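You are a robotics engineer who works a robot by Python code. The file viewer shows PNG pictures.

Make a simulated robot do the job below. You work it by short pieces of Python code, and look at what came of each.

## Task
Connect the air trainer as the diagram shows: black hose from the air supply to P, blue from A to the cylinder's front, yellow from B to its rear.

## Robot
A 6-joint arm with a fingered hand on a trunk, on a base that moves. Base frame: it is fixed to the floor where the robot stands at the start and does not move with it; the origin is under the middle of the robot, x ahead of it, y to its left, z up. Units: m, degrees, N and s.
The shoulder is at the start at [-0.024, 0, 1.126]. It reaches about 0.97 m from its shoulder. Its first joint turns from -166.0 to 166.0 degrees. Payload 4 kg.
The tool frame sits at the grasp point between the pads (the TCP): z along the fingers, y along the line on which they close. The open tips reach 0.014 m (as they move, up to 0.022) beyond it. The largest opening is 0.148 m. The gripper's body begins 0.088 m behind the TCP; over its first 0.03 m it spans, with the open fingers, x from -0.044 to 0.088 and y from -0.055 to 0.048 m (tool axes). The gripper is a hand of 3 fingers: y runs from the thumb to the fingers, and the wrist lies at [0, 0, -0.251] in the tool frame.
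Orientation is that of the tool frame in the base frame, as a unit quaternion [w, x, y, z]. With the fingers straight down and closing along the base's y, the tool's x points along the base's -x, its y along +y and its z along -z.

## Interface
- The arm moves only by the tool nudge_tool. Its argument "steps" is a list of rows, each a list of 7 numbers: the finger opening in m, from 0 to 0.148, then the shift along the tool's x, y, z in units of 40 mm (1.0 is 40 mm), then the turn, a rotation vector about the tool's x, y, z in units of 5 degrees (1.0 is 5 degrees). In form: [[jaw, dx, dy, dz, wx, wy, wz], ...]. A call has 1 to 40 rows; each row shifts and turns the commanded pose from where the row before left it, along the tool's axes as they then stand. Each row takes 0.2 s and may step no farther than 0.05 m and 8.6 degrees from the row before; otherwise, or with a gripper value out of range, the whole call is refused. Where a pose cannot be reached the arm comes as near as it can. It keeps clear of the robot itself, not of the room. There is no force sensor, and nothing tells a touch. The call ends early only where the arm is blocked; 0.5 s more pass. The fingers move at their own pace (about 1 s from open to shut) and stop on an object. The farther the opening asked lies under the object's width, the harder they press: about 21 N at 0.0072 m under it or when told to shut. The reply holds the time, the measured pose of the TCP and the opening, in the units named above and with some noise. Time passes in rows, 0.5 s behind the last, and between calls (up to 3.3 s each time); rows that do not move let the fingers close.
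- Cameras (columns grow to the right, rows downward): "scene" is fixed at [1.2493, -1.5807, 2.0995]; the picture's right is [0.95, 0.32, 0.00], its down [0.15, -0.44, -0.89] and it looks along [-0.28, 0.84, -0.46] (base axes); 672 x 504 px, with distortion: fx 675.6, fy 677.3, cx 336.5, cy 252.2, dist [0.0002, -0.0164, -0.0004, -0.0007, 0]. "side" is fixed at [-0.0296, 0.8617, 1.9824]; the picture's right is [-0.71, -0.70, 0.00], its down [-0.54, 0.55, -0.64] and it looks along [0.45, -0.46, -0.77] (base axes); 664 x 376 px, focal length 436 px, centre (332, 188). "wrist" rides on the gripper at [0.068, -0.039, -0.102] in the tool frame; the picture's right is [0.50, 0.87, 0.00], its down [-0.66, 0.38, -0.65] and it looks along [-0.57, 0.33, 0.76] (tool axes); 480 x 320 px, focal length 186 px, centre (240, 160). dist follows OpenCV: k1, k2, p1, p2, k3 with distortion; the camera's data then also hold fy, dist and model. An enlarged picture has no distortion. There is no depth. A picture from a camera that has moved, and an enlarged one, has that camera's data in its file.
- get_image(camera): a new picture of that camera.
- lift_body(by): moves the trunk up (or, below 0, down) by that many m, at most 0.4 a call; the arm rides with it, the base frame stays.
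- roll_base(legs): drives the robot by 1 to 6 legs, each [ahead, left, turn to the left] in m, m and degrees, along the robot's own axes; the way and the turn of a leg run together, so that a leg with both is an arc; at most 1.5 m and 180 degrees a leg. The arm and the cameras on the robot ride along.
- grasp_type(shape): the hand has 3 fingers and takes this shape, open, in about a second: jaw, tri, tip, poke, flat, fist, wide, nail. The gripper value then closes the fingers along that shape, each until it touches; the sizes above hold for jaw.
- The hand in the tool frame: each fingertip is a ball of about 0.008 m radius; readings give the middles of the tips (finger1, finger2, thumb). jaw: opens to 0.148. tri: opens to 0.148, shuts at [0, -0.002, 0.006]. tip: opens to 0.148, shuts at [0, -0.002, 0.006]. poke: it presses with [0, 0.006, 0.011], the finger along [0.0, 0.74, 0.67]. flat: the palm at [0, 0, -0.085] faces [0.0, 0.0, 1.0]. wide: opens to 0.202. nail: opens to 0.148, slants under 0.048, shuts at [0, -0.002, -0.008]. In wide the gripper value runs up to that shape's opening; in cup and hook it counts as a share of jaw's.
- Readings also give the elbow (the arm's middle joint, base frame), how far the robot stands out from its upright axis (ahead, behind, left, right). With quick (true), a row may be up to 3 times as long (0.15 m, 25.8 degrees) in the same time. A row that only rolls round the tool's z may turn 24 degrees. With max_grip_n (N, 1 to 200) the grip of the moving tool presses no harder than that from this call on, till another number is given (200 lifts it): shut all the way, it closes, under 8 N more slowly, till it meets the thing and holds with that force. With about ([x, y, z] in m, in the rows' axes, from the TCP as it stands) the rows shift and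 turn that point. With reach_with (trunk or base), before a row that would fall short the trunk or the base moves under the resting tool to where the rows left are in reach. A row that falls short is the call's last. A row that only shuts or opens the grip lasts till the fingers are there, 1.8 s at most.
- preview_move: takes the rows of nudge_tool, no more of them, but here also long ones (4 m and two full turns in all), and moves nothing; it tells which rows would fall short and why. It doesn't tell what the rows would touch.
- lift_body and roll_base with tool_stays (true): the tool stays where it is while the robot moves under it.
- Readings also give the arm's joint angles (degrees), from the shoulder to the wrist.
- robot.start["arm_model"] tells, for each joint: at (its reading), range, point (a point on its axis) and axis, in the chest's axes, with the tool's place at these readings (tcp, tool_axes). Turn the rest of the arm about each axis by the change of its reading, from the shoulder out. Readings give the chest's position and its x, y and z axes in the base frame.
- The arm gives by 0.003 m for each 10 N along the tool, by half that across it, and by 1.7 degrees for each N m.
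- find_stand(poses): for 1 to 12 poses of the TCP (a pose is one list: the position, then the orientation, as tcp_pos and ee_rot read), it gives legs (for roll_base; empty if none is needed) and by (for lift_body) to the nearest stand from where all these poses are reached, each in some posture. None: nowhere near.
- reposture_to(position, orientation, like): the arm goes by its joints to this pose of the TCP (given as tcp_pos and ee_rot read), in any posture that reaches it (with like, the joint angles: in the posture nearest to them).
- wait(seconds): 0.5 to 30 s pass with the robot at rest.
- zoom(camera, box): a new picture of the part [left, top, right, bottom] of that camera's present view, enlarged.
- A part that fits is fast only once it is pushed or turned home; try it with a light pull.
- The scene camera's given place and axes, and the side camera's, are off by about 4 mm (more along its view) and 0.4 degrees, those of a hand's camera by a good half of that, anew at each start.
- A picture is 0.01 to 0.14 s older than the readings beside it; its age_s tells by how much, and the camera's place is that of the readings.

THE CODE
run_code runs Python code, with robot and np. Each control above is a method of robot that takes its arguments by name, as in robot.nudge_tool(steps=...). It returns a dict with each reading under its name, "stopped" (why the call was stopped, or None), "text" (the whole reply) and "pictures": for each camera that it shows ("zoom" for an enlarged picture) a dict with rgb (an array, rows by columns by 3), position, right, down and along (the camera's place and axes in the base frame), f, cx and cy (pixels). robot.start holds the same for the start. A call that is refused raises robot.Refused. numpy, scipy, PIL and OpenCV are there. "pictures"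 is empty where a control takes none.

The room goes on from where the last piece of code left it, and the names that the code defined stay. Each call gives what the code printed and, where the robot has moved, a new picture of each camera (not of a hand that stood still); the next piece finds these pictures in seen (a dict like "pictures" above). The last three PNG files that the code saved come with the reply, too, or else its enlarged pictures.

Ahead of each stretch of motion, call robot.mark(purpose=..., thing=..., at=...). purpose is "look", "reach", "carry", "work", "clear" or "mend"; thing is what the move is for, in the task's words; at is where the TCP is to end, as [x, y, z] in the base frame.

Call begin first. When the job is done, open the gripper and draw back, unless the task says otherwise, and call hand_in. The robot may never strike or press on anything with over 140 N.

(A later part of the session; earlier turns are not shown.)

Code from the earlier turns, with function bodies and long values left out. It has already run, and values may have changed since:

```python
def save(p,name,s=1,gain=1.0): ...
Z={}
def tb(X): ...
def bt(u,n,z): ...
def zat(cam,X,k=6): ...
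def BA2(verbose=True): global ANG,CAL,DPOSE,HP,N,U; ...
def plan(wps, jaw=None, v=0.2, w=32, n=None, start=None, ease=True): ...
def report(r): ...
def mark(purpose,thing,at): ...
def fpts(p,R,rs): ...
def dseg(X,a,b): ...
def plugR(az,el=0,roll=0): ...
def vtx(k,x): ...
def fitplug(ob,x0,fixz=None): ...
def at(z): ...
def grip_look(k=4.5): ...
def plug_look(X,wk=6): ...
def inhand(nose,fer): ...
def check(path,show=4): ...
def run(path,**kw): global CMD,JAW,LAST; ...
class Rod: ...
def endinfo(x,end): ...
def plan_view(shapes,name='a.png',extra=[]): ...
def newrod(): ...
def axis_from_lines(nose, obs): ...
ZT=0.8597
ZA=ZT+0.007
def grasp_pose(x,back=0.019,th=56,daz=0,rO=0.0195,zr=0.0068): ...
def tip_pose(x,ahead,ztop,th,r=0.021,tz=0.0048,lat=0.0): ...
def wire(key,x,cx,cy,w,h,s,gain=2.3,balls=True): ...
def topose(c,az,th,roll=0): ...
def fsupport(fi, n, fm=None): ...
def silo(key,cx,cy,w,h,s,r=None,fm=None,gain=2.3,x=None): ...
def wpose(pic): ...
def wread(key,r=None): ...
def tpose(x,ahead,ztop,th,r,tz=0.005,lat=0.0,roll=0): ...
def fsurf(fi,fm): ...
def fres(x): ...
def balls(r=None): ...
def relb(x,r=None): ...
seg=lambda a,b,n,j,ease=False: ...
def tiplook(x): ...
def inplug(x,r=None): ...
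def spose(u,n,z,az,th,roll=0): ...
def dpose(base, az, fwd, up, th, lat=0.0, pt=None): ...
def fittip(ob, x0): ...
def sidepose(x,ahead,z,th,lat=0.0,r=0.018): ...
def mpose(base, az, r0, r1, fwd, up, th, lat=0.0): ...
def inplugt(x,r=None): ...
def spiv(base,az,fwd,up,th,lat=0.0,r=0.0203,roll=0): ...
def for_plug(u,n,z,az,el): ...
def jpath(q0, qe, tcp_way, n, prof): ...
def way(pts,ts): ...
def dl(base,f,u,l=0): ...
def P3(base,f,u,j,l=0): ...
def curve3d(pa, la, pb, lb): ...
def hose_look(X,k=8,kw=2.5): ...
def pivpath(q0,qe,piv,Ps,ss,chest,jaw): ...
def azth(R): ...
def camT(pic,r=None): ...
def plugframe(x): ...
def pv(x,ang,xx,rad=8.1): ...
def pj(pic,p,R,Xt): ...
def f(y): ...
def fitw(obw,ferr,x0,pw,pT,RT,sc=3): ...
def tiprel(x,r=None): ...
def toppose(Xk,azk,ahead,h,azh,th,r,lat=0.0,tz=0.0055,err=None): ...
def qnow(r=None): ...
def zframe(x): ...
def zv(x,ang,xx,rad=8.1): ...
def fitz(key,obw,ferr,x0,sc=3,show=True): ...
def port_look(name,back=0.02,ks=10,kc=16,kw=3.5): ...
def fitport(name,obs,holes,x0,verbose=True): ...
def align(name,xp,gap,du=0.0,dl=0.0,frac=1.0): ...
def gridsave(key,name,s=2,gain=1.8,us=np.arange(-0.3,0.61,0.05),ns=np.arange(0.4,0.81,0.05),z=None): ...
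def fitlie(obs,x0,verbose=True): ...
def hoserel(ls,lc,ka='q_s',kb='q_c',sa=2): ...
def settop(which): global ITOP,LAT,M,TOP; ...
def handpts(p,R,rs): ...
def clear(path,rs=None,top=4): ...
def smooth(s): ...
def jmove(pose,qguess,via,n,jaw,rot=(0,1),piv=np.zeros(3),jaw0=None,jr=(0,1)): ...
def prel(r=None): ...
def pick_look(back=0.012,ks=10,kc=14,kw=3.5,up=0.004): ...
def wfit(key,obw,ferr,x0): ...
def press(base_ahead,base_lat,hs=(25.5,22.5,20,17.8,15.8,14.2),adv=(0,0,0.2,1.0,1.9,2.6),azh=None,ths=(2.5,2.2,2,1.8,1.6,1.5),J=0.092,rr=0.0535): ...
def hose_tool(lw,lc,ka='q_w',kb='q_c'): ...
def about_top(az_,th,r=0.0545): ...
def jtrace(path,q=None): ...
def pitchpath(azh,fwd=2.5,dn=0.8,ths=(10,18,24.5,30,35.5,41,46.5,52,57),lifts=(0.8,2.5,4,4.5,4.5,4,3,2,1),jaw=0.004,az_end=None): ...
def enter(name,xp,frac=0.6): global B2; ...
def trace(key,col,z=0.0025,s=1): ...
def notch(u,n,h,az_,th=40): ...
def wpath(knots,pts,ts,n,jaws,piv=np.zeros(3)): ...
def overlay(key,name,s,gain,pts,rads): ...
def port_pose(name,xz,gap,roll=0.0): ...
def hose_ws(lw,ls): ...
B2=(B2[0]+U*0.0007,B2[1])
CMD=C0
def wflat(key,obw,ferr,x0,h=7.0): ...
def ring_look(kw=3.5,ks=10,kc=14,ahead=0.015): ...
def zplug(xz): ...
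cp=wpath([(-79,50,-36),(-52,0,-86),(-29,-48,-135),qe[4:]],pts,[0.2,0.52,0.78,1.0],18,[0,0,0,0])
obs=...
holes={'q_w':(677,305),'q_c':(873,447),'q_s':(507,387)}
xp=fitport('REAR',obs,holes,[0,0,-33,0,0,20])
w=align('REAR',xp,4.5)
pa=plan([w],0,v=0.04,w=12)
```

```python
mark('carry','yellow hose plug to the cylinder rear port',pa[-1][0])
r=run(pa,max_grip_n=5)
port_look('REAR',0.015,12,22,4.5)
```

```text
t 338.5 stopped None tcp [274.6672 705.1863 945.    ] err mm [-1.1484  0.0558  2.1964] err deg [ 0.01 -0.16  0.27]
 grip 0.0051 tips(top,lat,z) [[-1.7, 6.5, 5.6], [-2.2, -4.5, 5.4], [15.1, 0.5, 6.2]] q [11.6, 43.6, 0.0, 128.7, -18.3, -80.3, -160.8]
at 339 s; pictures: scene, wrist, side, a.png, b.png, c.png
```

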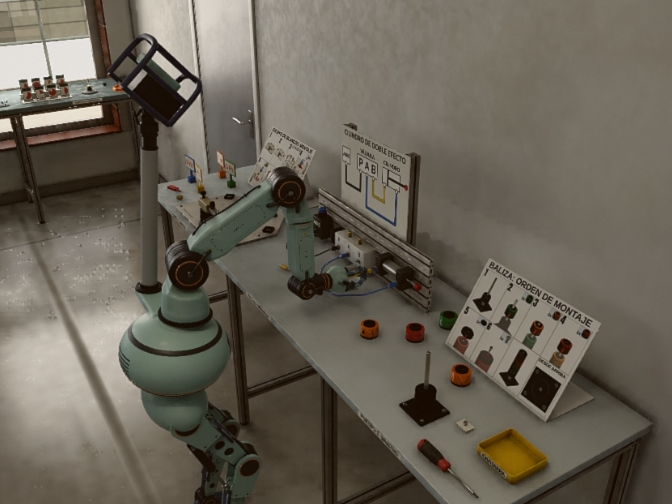

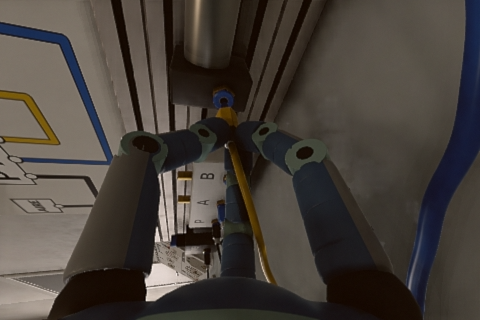

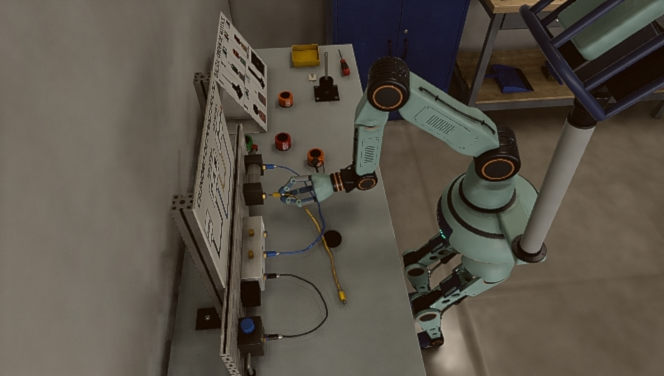

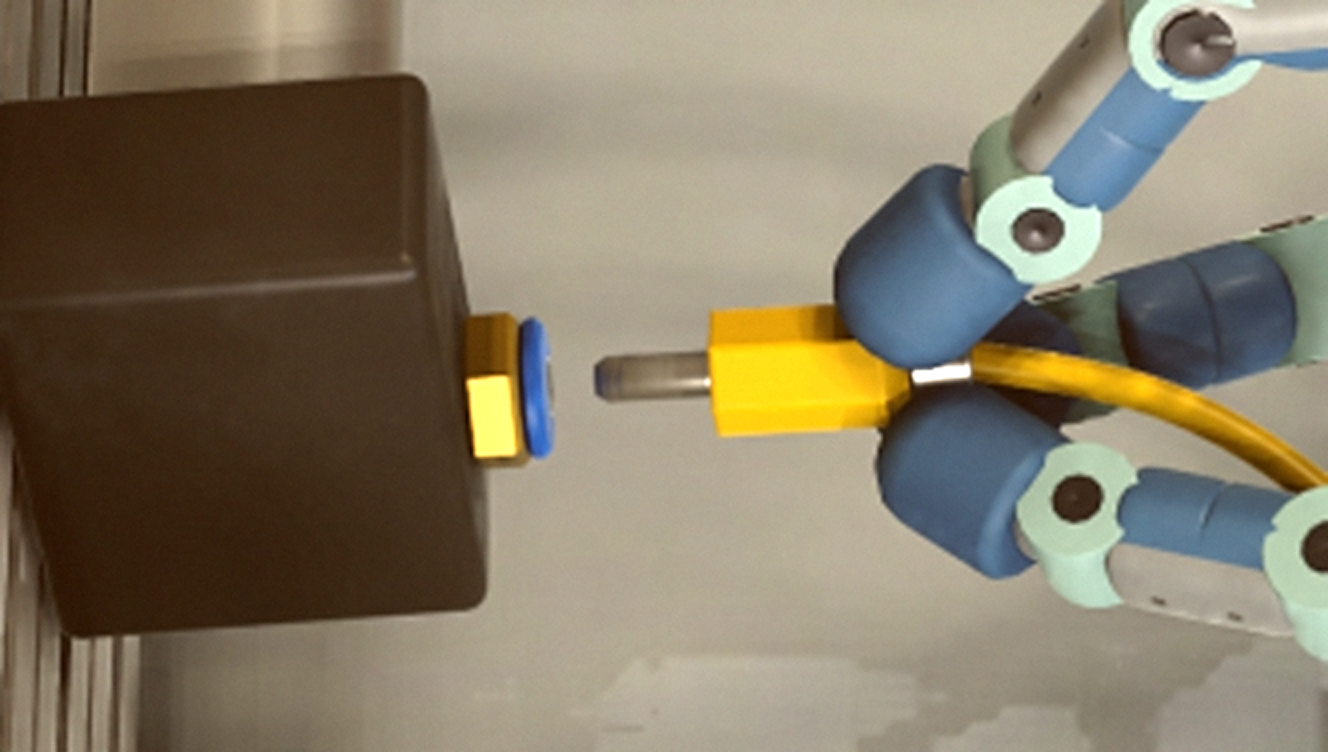

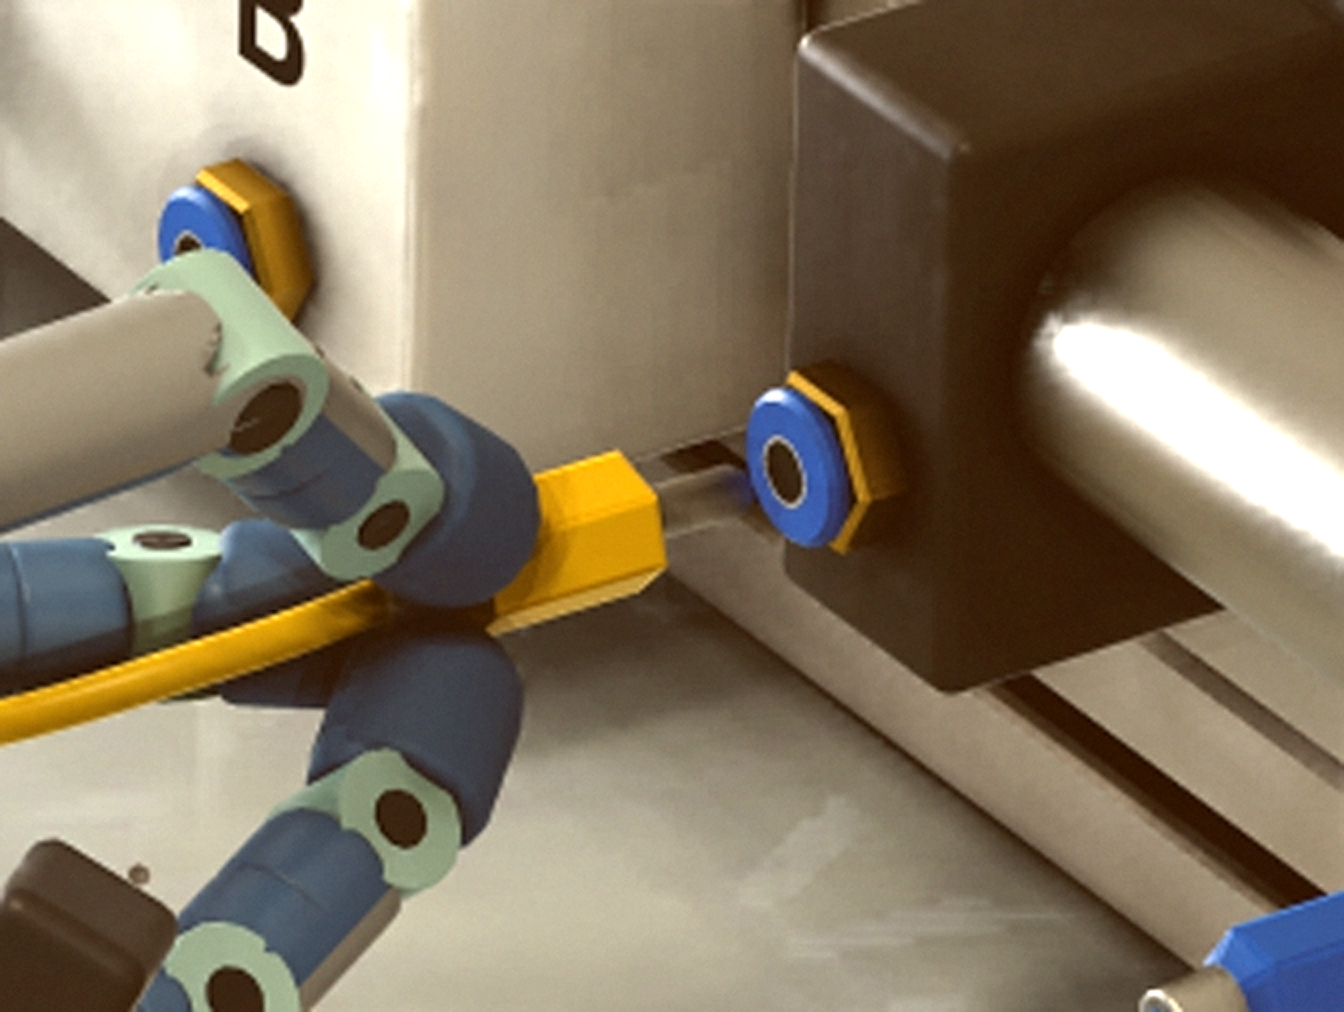

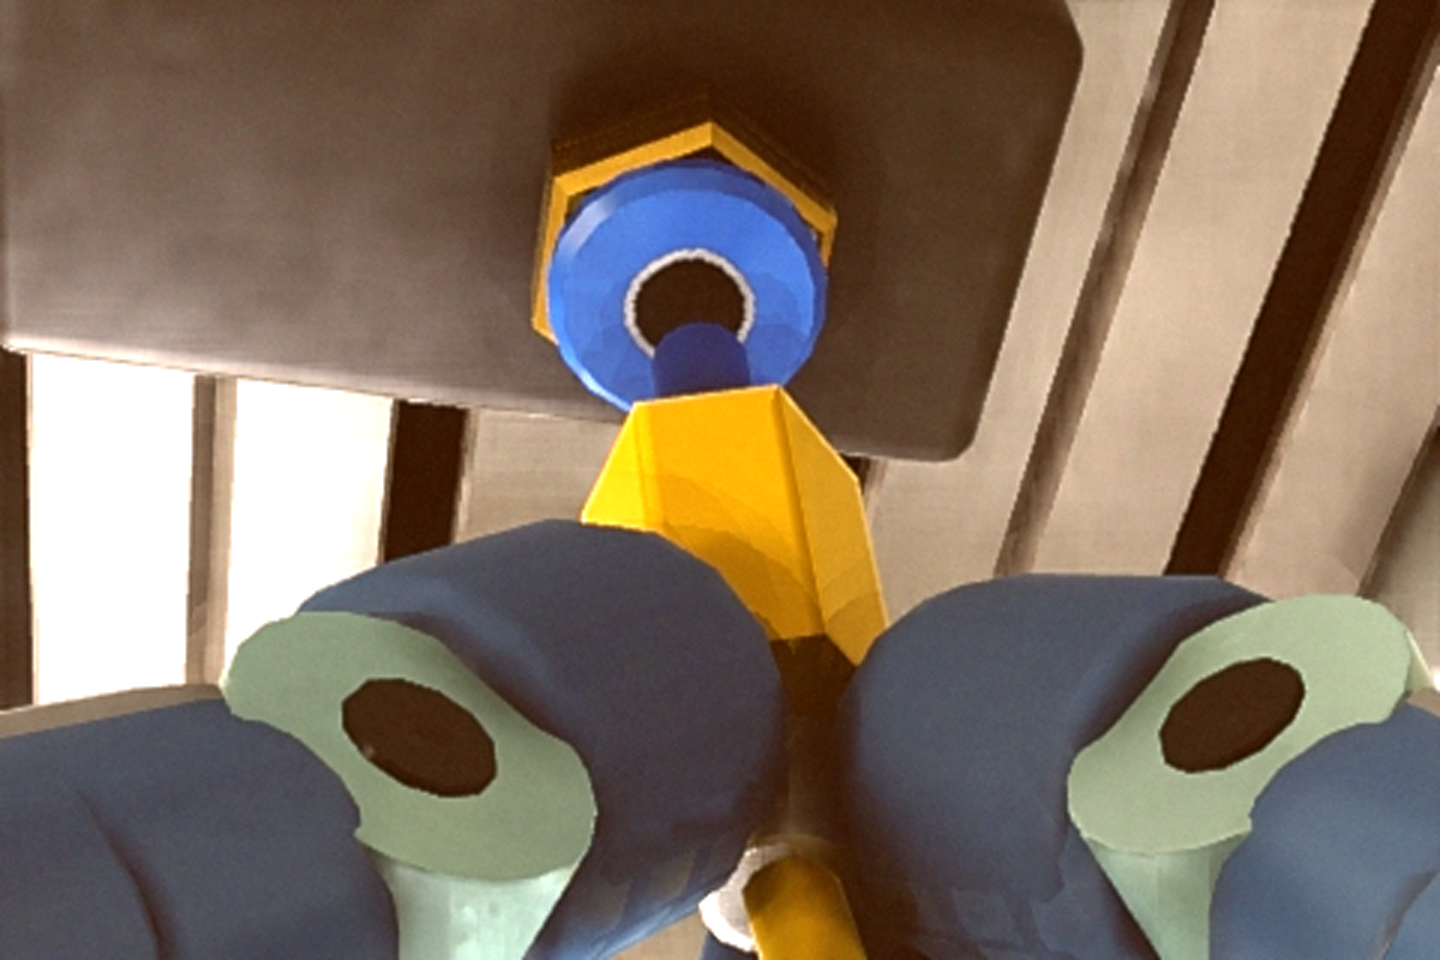

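```python
obs={'q_w':[(-30,0,8.1,636,402),(-90,0,8.1,779,386),(-150,0,8.1,858,479),(30,0,8.1,581,519),(-90,-22,8.1,823,632),(0,-33,0,780,892)],
     'q_c':[(0,15,0,745,488)],
     'q_s':[(0,15,0,596,379),(0,0,0,713,374),(0,-22,0,882,365)]}
holes={'q_w':(689,308),'q_c':(785,472),'q_s':(545,388)}
xp=fitport('REAR',obs,holes,[0,0,-20,0,0,-14])
```

```text
offsets px {'q_w': array([-10. , -35.7]), 'q_c': array([1. , 2.1]), 'q_s': array([-0.6,  3. ])} rms 1.93
hex front (up,lat,n) [  0.1   0.5 -21.1] tilt up/lat [-0.2  0.3] roll -13.0 nose [ 0.   0.6 -6.1]
at 339 s; pictures: none, as the robot has not moved
```

```python
pa=enter('REAR',xp,frac=0.6)
pa=[(p,R,0.0) for p,R,j in pa]
mark('work','yellow hose plug into the cylinder rear port',pa[-1][0])
r=run(pa,max_grip_n=5)
port_look('REAR',0.015,12,22,4.5)
```

```text
t 339.8 stopped None tcp [275.1433 720.5506 944.5   ] err mm [-0.24    0.334   1.7939] err deg [ 0.   -0.22  0.05]
 grip 0.005 tips(top,lat,z) [[-2.4, 5.2, 6.2], [-3.3, -5.6, 6.0], [14.5, 0.0, 4.5]] q [11.1, 43.9, 0.0, 126.1, -17.9, -78.2, -160.1]
at 340 s; pictures: scene, wrist, side, a.png, b.png, c.png
```

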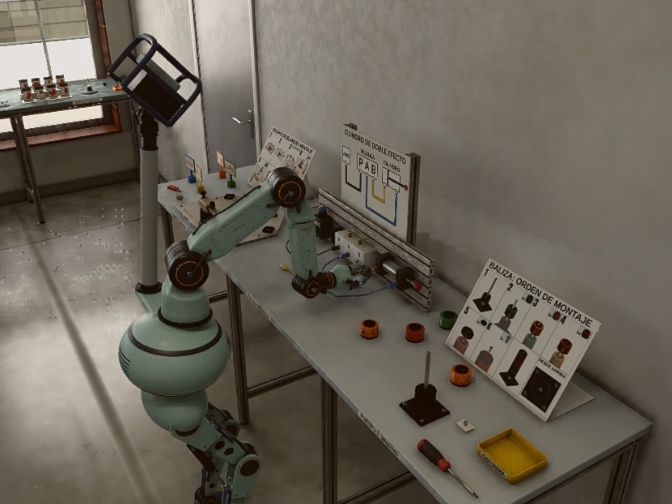

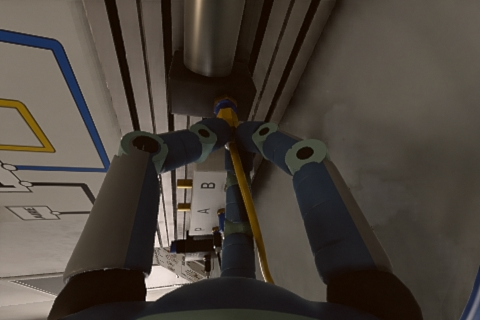

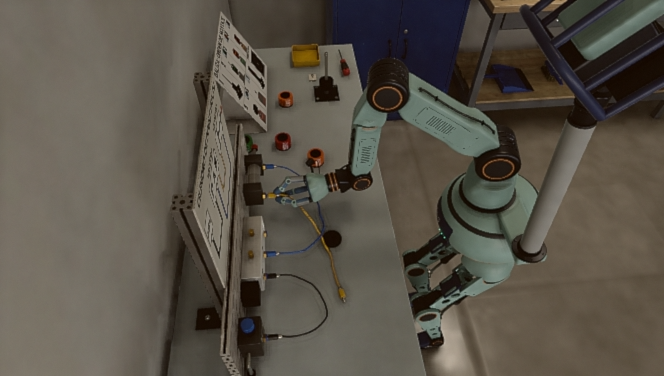

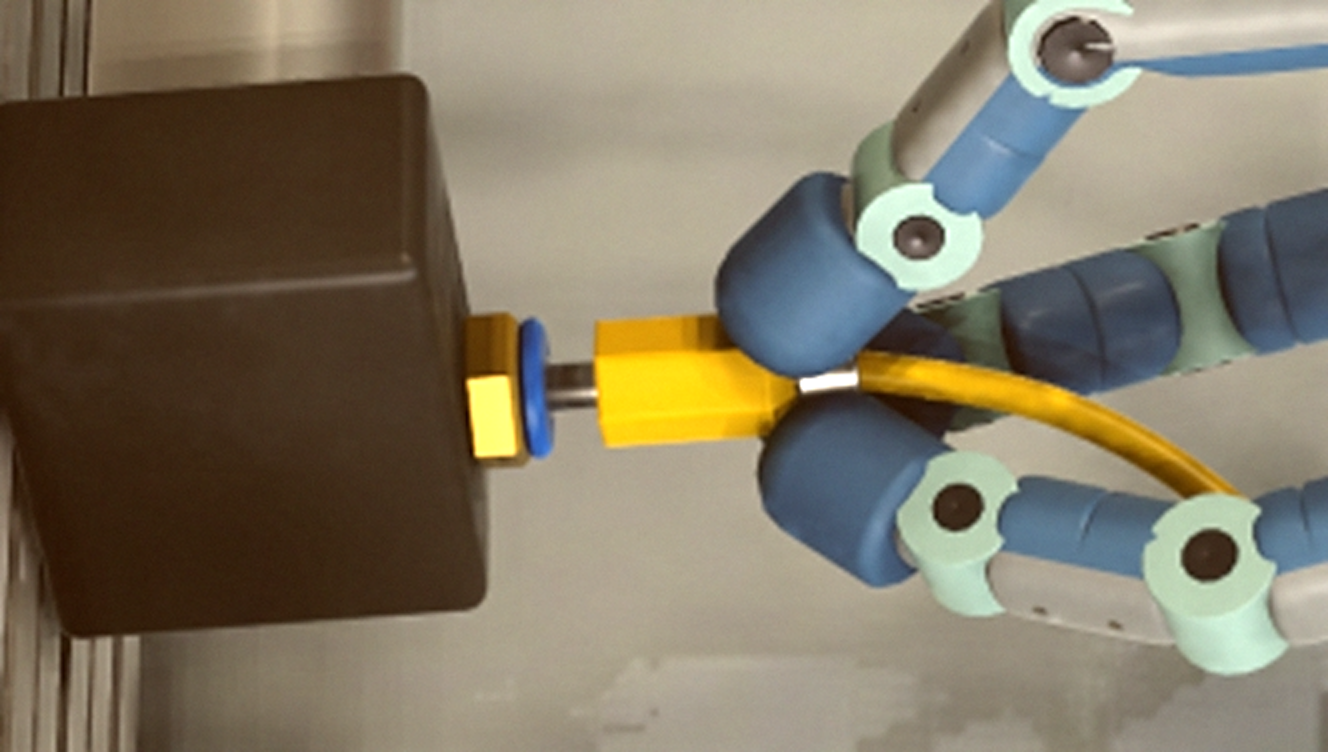

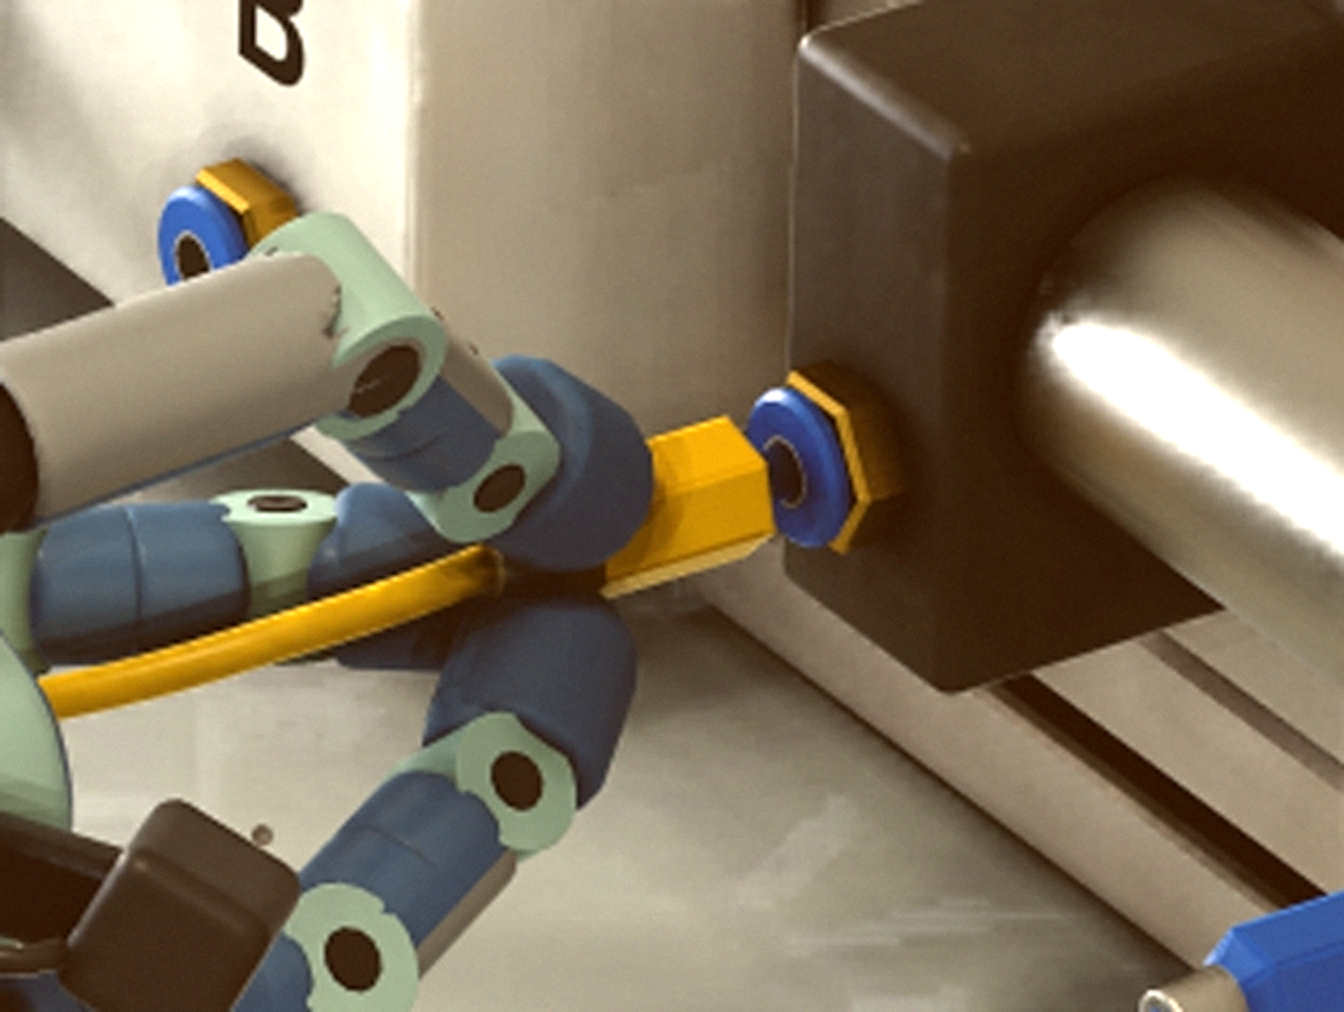

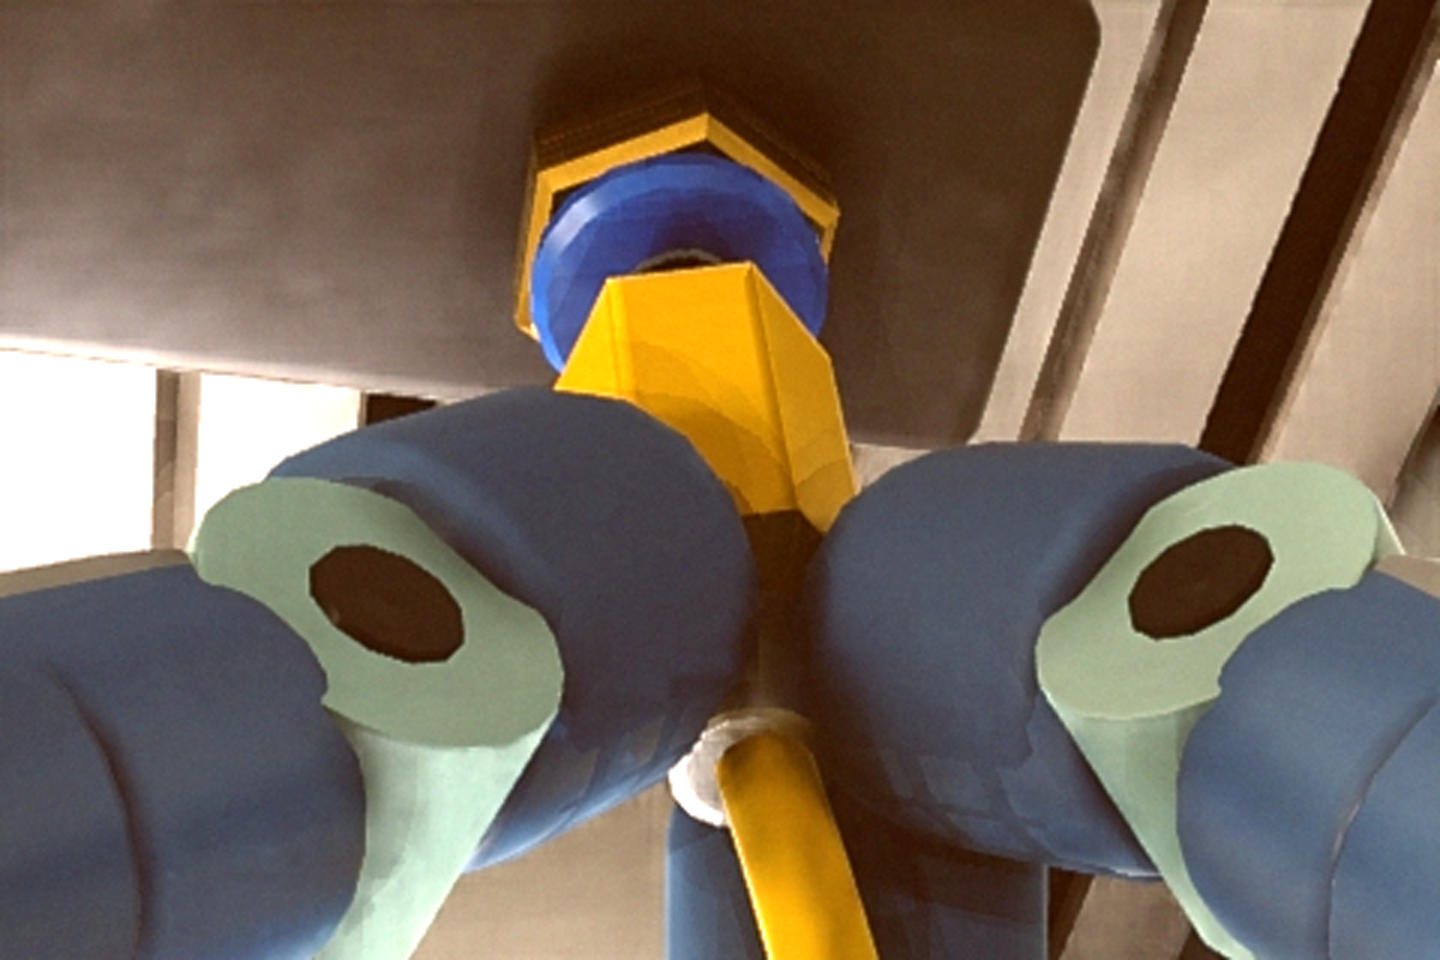

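```python
pa=[(B2[0]+N*d*1e-3,B2[1],0.0) for d in (9.5,10.5,13,16,19,21.5,23)]
mark('work','yellow hose plug into the cylinder rear port',pa[-1][0])
r=run(pa,max_grip_n=14)
port_look('REAR',0.015,12,22,4.5)
```

```text
t 341.4 stopped None tcp [276.3734 727.0419 945.2   ] err mm [ 0.9901 -7.1748  2.4939] err deg [ 0.35 -0.09 -0.2 ]
 grip 0.0059 tips(top,lat,z) [[-2.4, 5.2, 6.2], [-3.3, -5.6, 6.0], [13.9, -0.1, 4.6]] q [10.8, 44.3, 0.0, 124.4, -17.6, -77.0, -159.7]
at 341 s; pictures: scene, wrist, side, a.png, b.png, c.png
```

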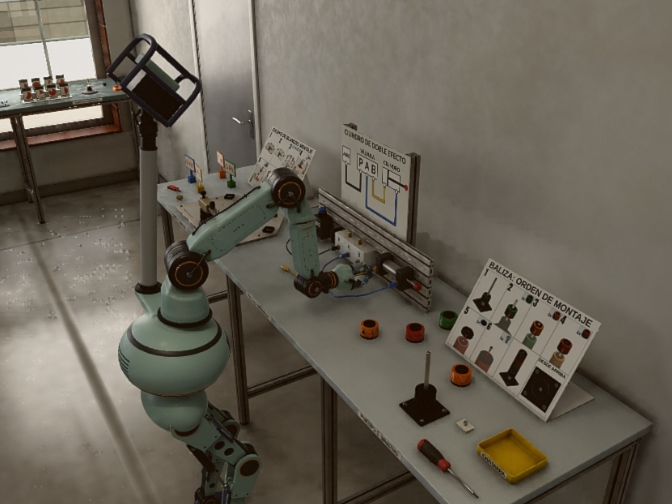

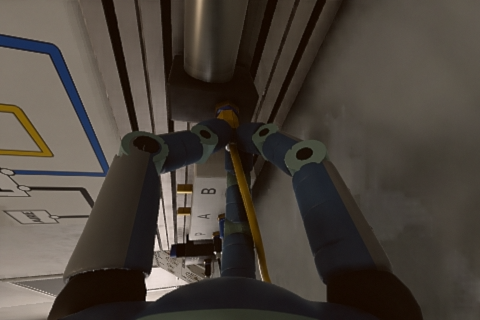

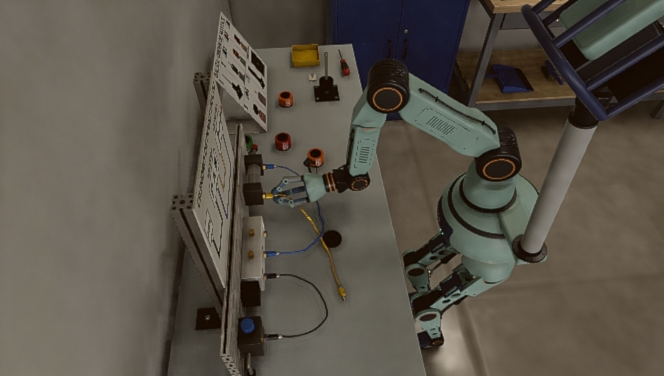

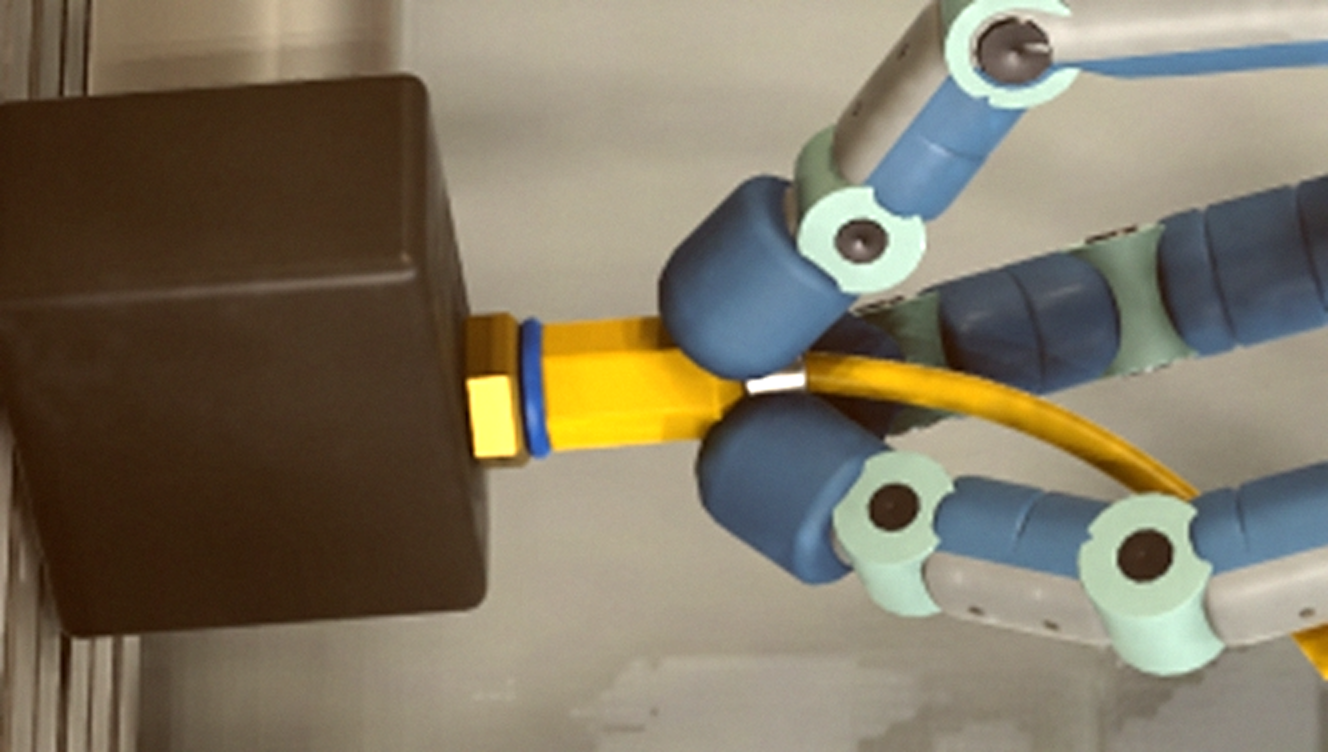

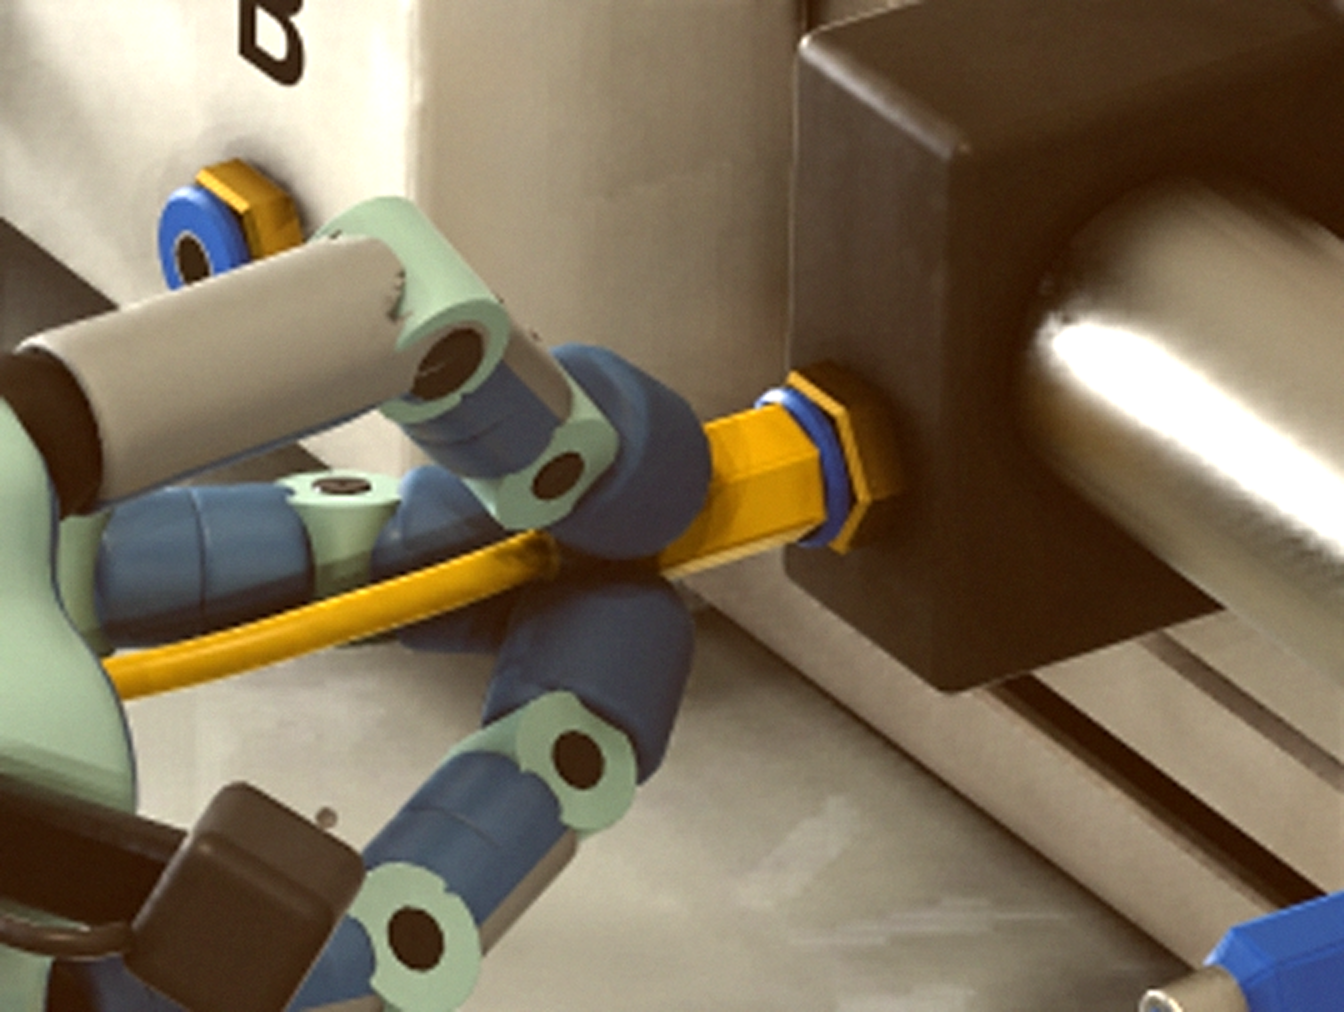

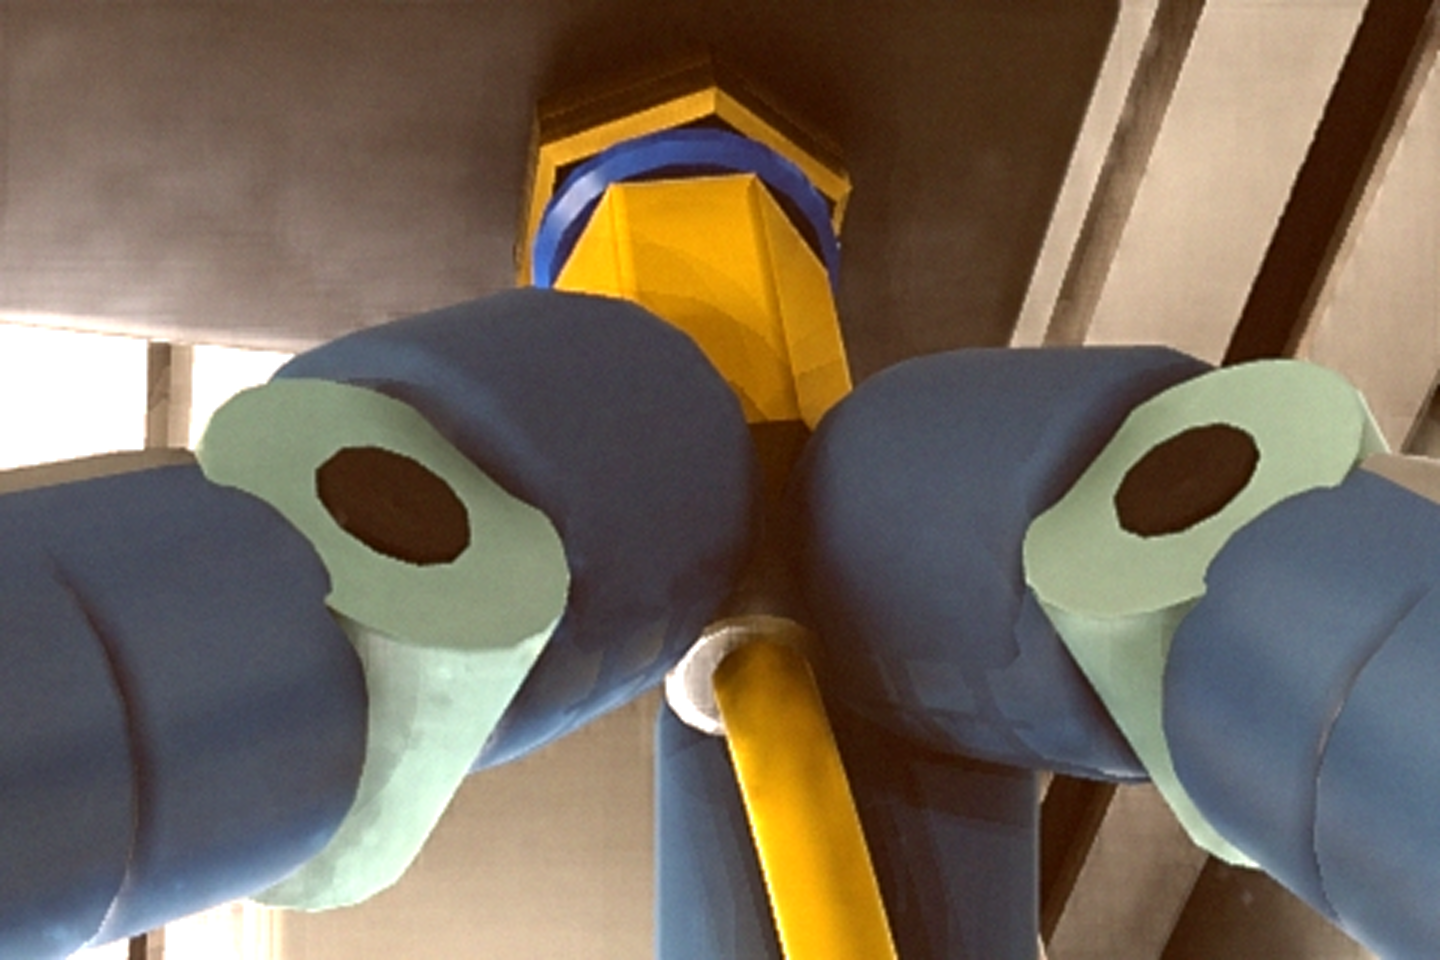

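```python
pa=[(B2[0]+N*d*1e-3,B2[1],0.0) for d in (20,16.5,14,12.4)]
mark('work','light pull on the yellow plug in the rear port',pa[-1][0])
r=run(pa,max_grip_n=14)
port_look('REAR',0.015,12,22,4.5)
```

```text
t 342.5 stopped None tcp [275.426  727.5542 944.    ] err mm [0.0427 3.9375 1.2939] err deg [ 0.17 -0.25 -0.05]
 grip 0.0056 tips(top,lat,z) [[-2.4, 5.2, 6.2], [-2.2, -4.9, 6.7], [14.9, -0.2, 5.2]] q [10.9, 44.1, 0.0, 125.1, -17.7, -77.6, -159.9]
at 343 s; pictures: scene, wrist, side, a.png, b.png, c.png
```

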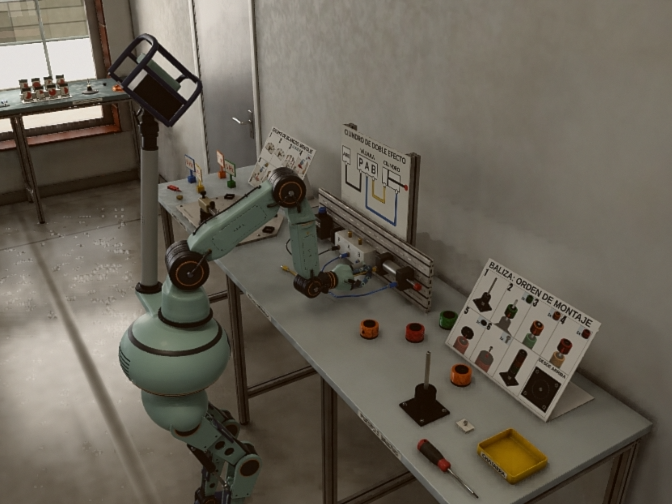

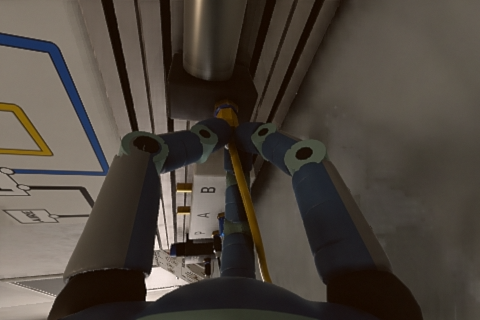

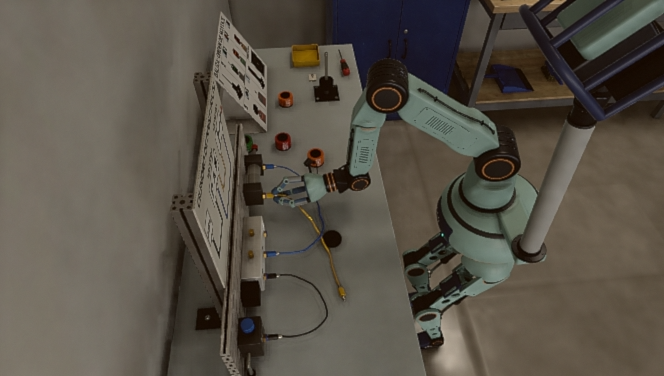

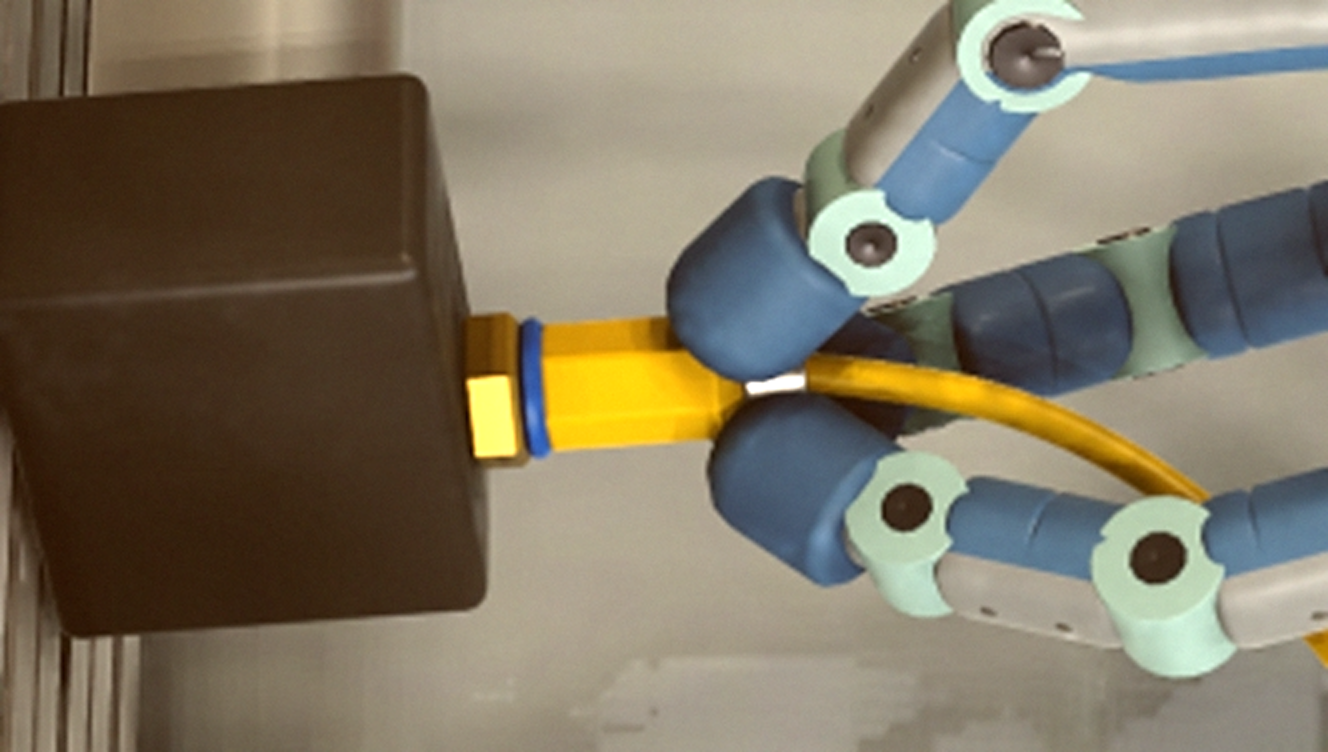

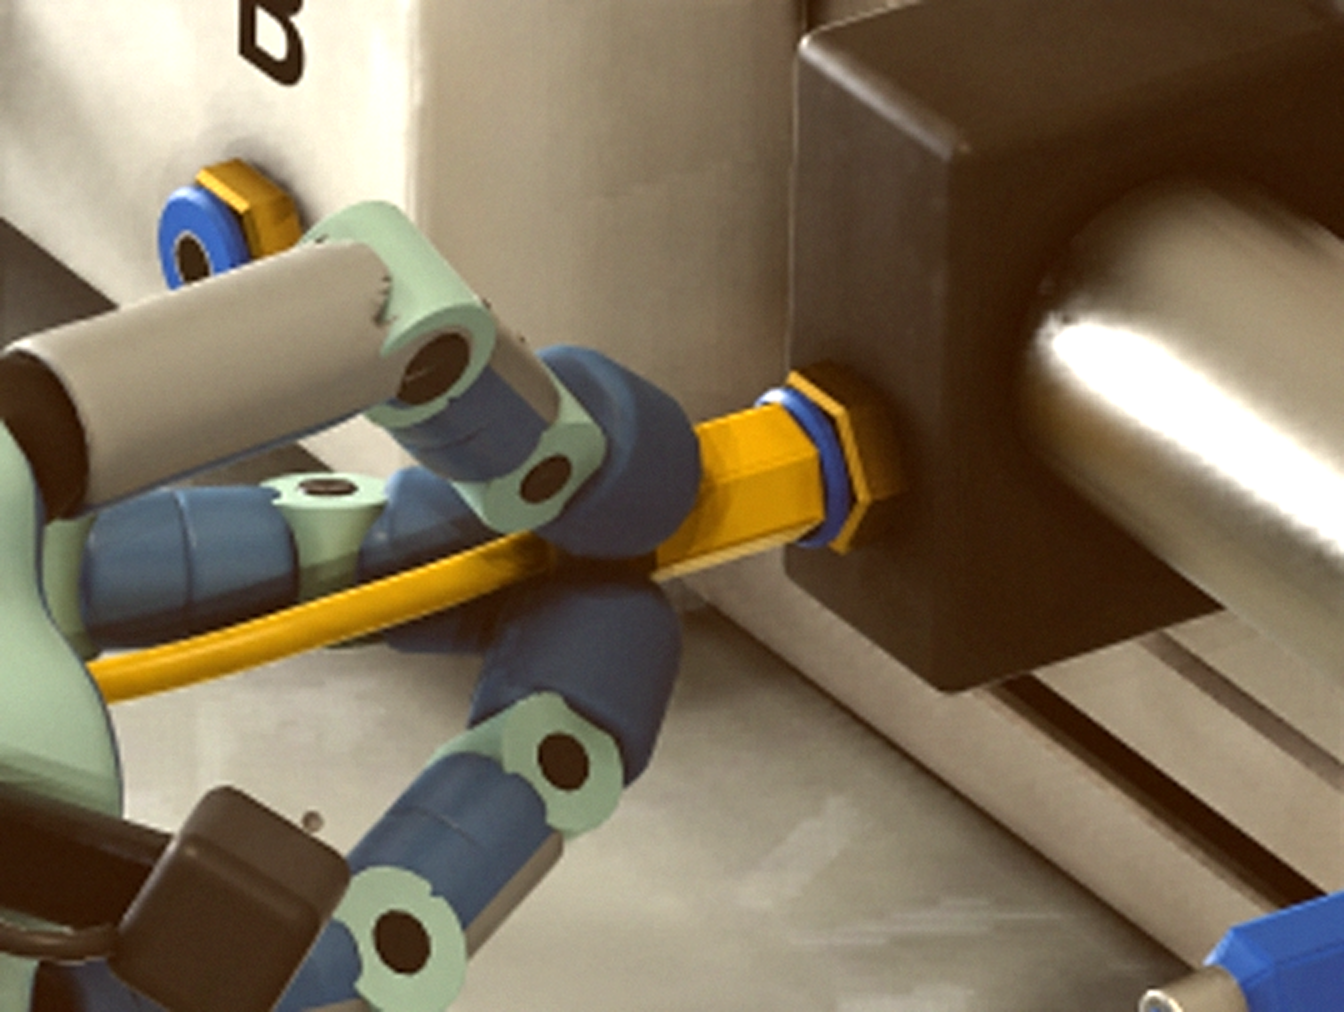

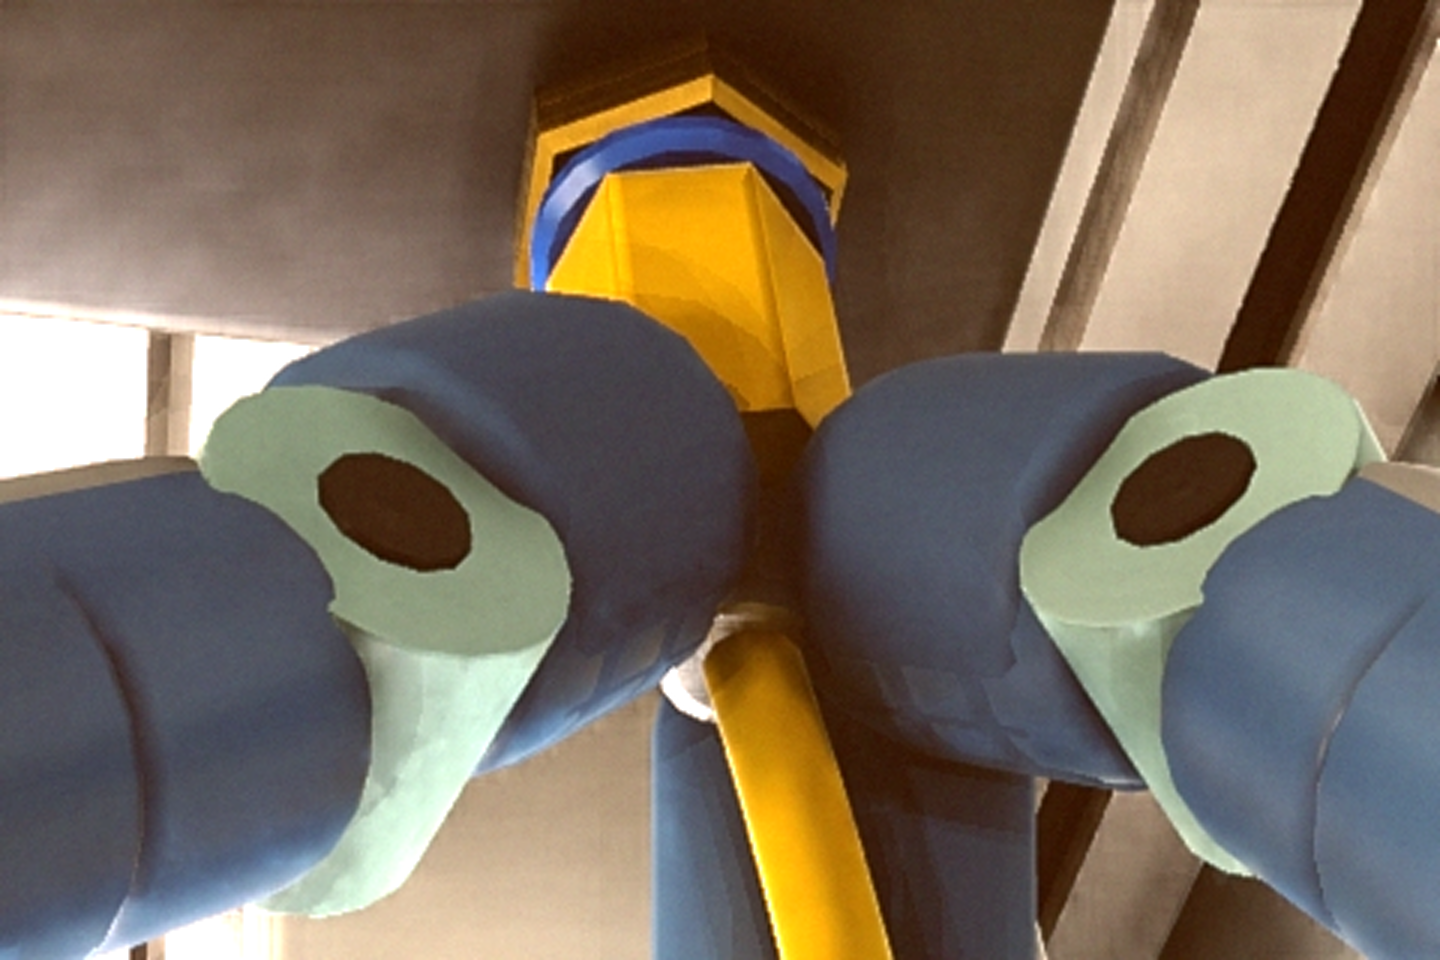

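```python
Xg=bt(-0.01,0.575,ZA)
Z['y_s']=zat('side',Xg,12); Z['y_c']=zat('scene',Xg,18); Z['o_s']=zat('side',bt(0.1,0.65,ZT+0.03),2.8)
save(Z['y_s'],'a.png',2,2.0); save(Z['y_c'],'b.png',2,2.2); save(Z['o_s'],'c.png',2,2.0)
```

```text
at 343 s; pictures: a.png, b.png, c.png
```

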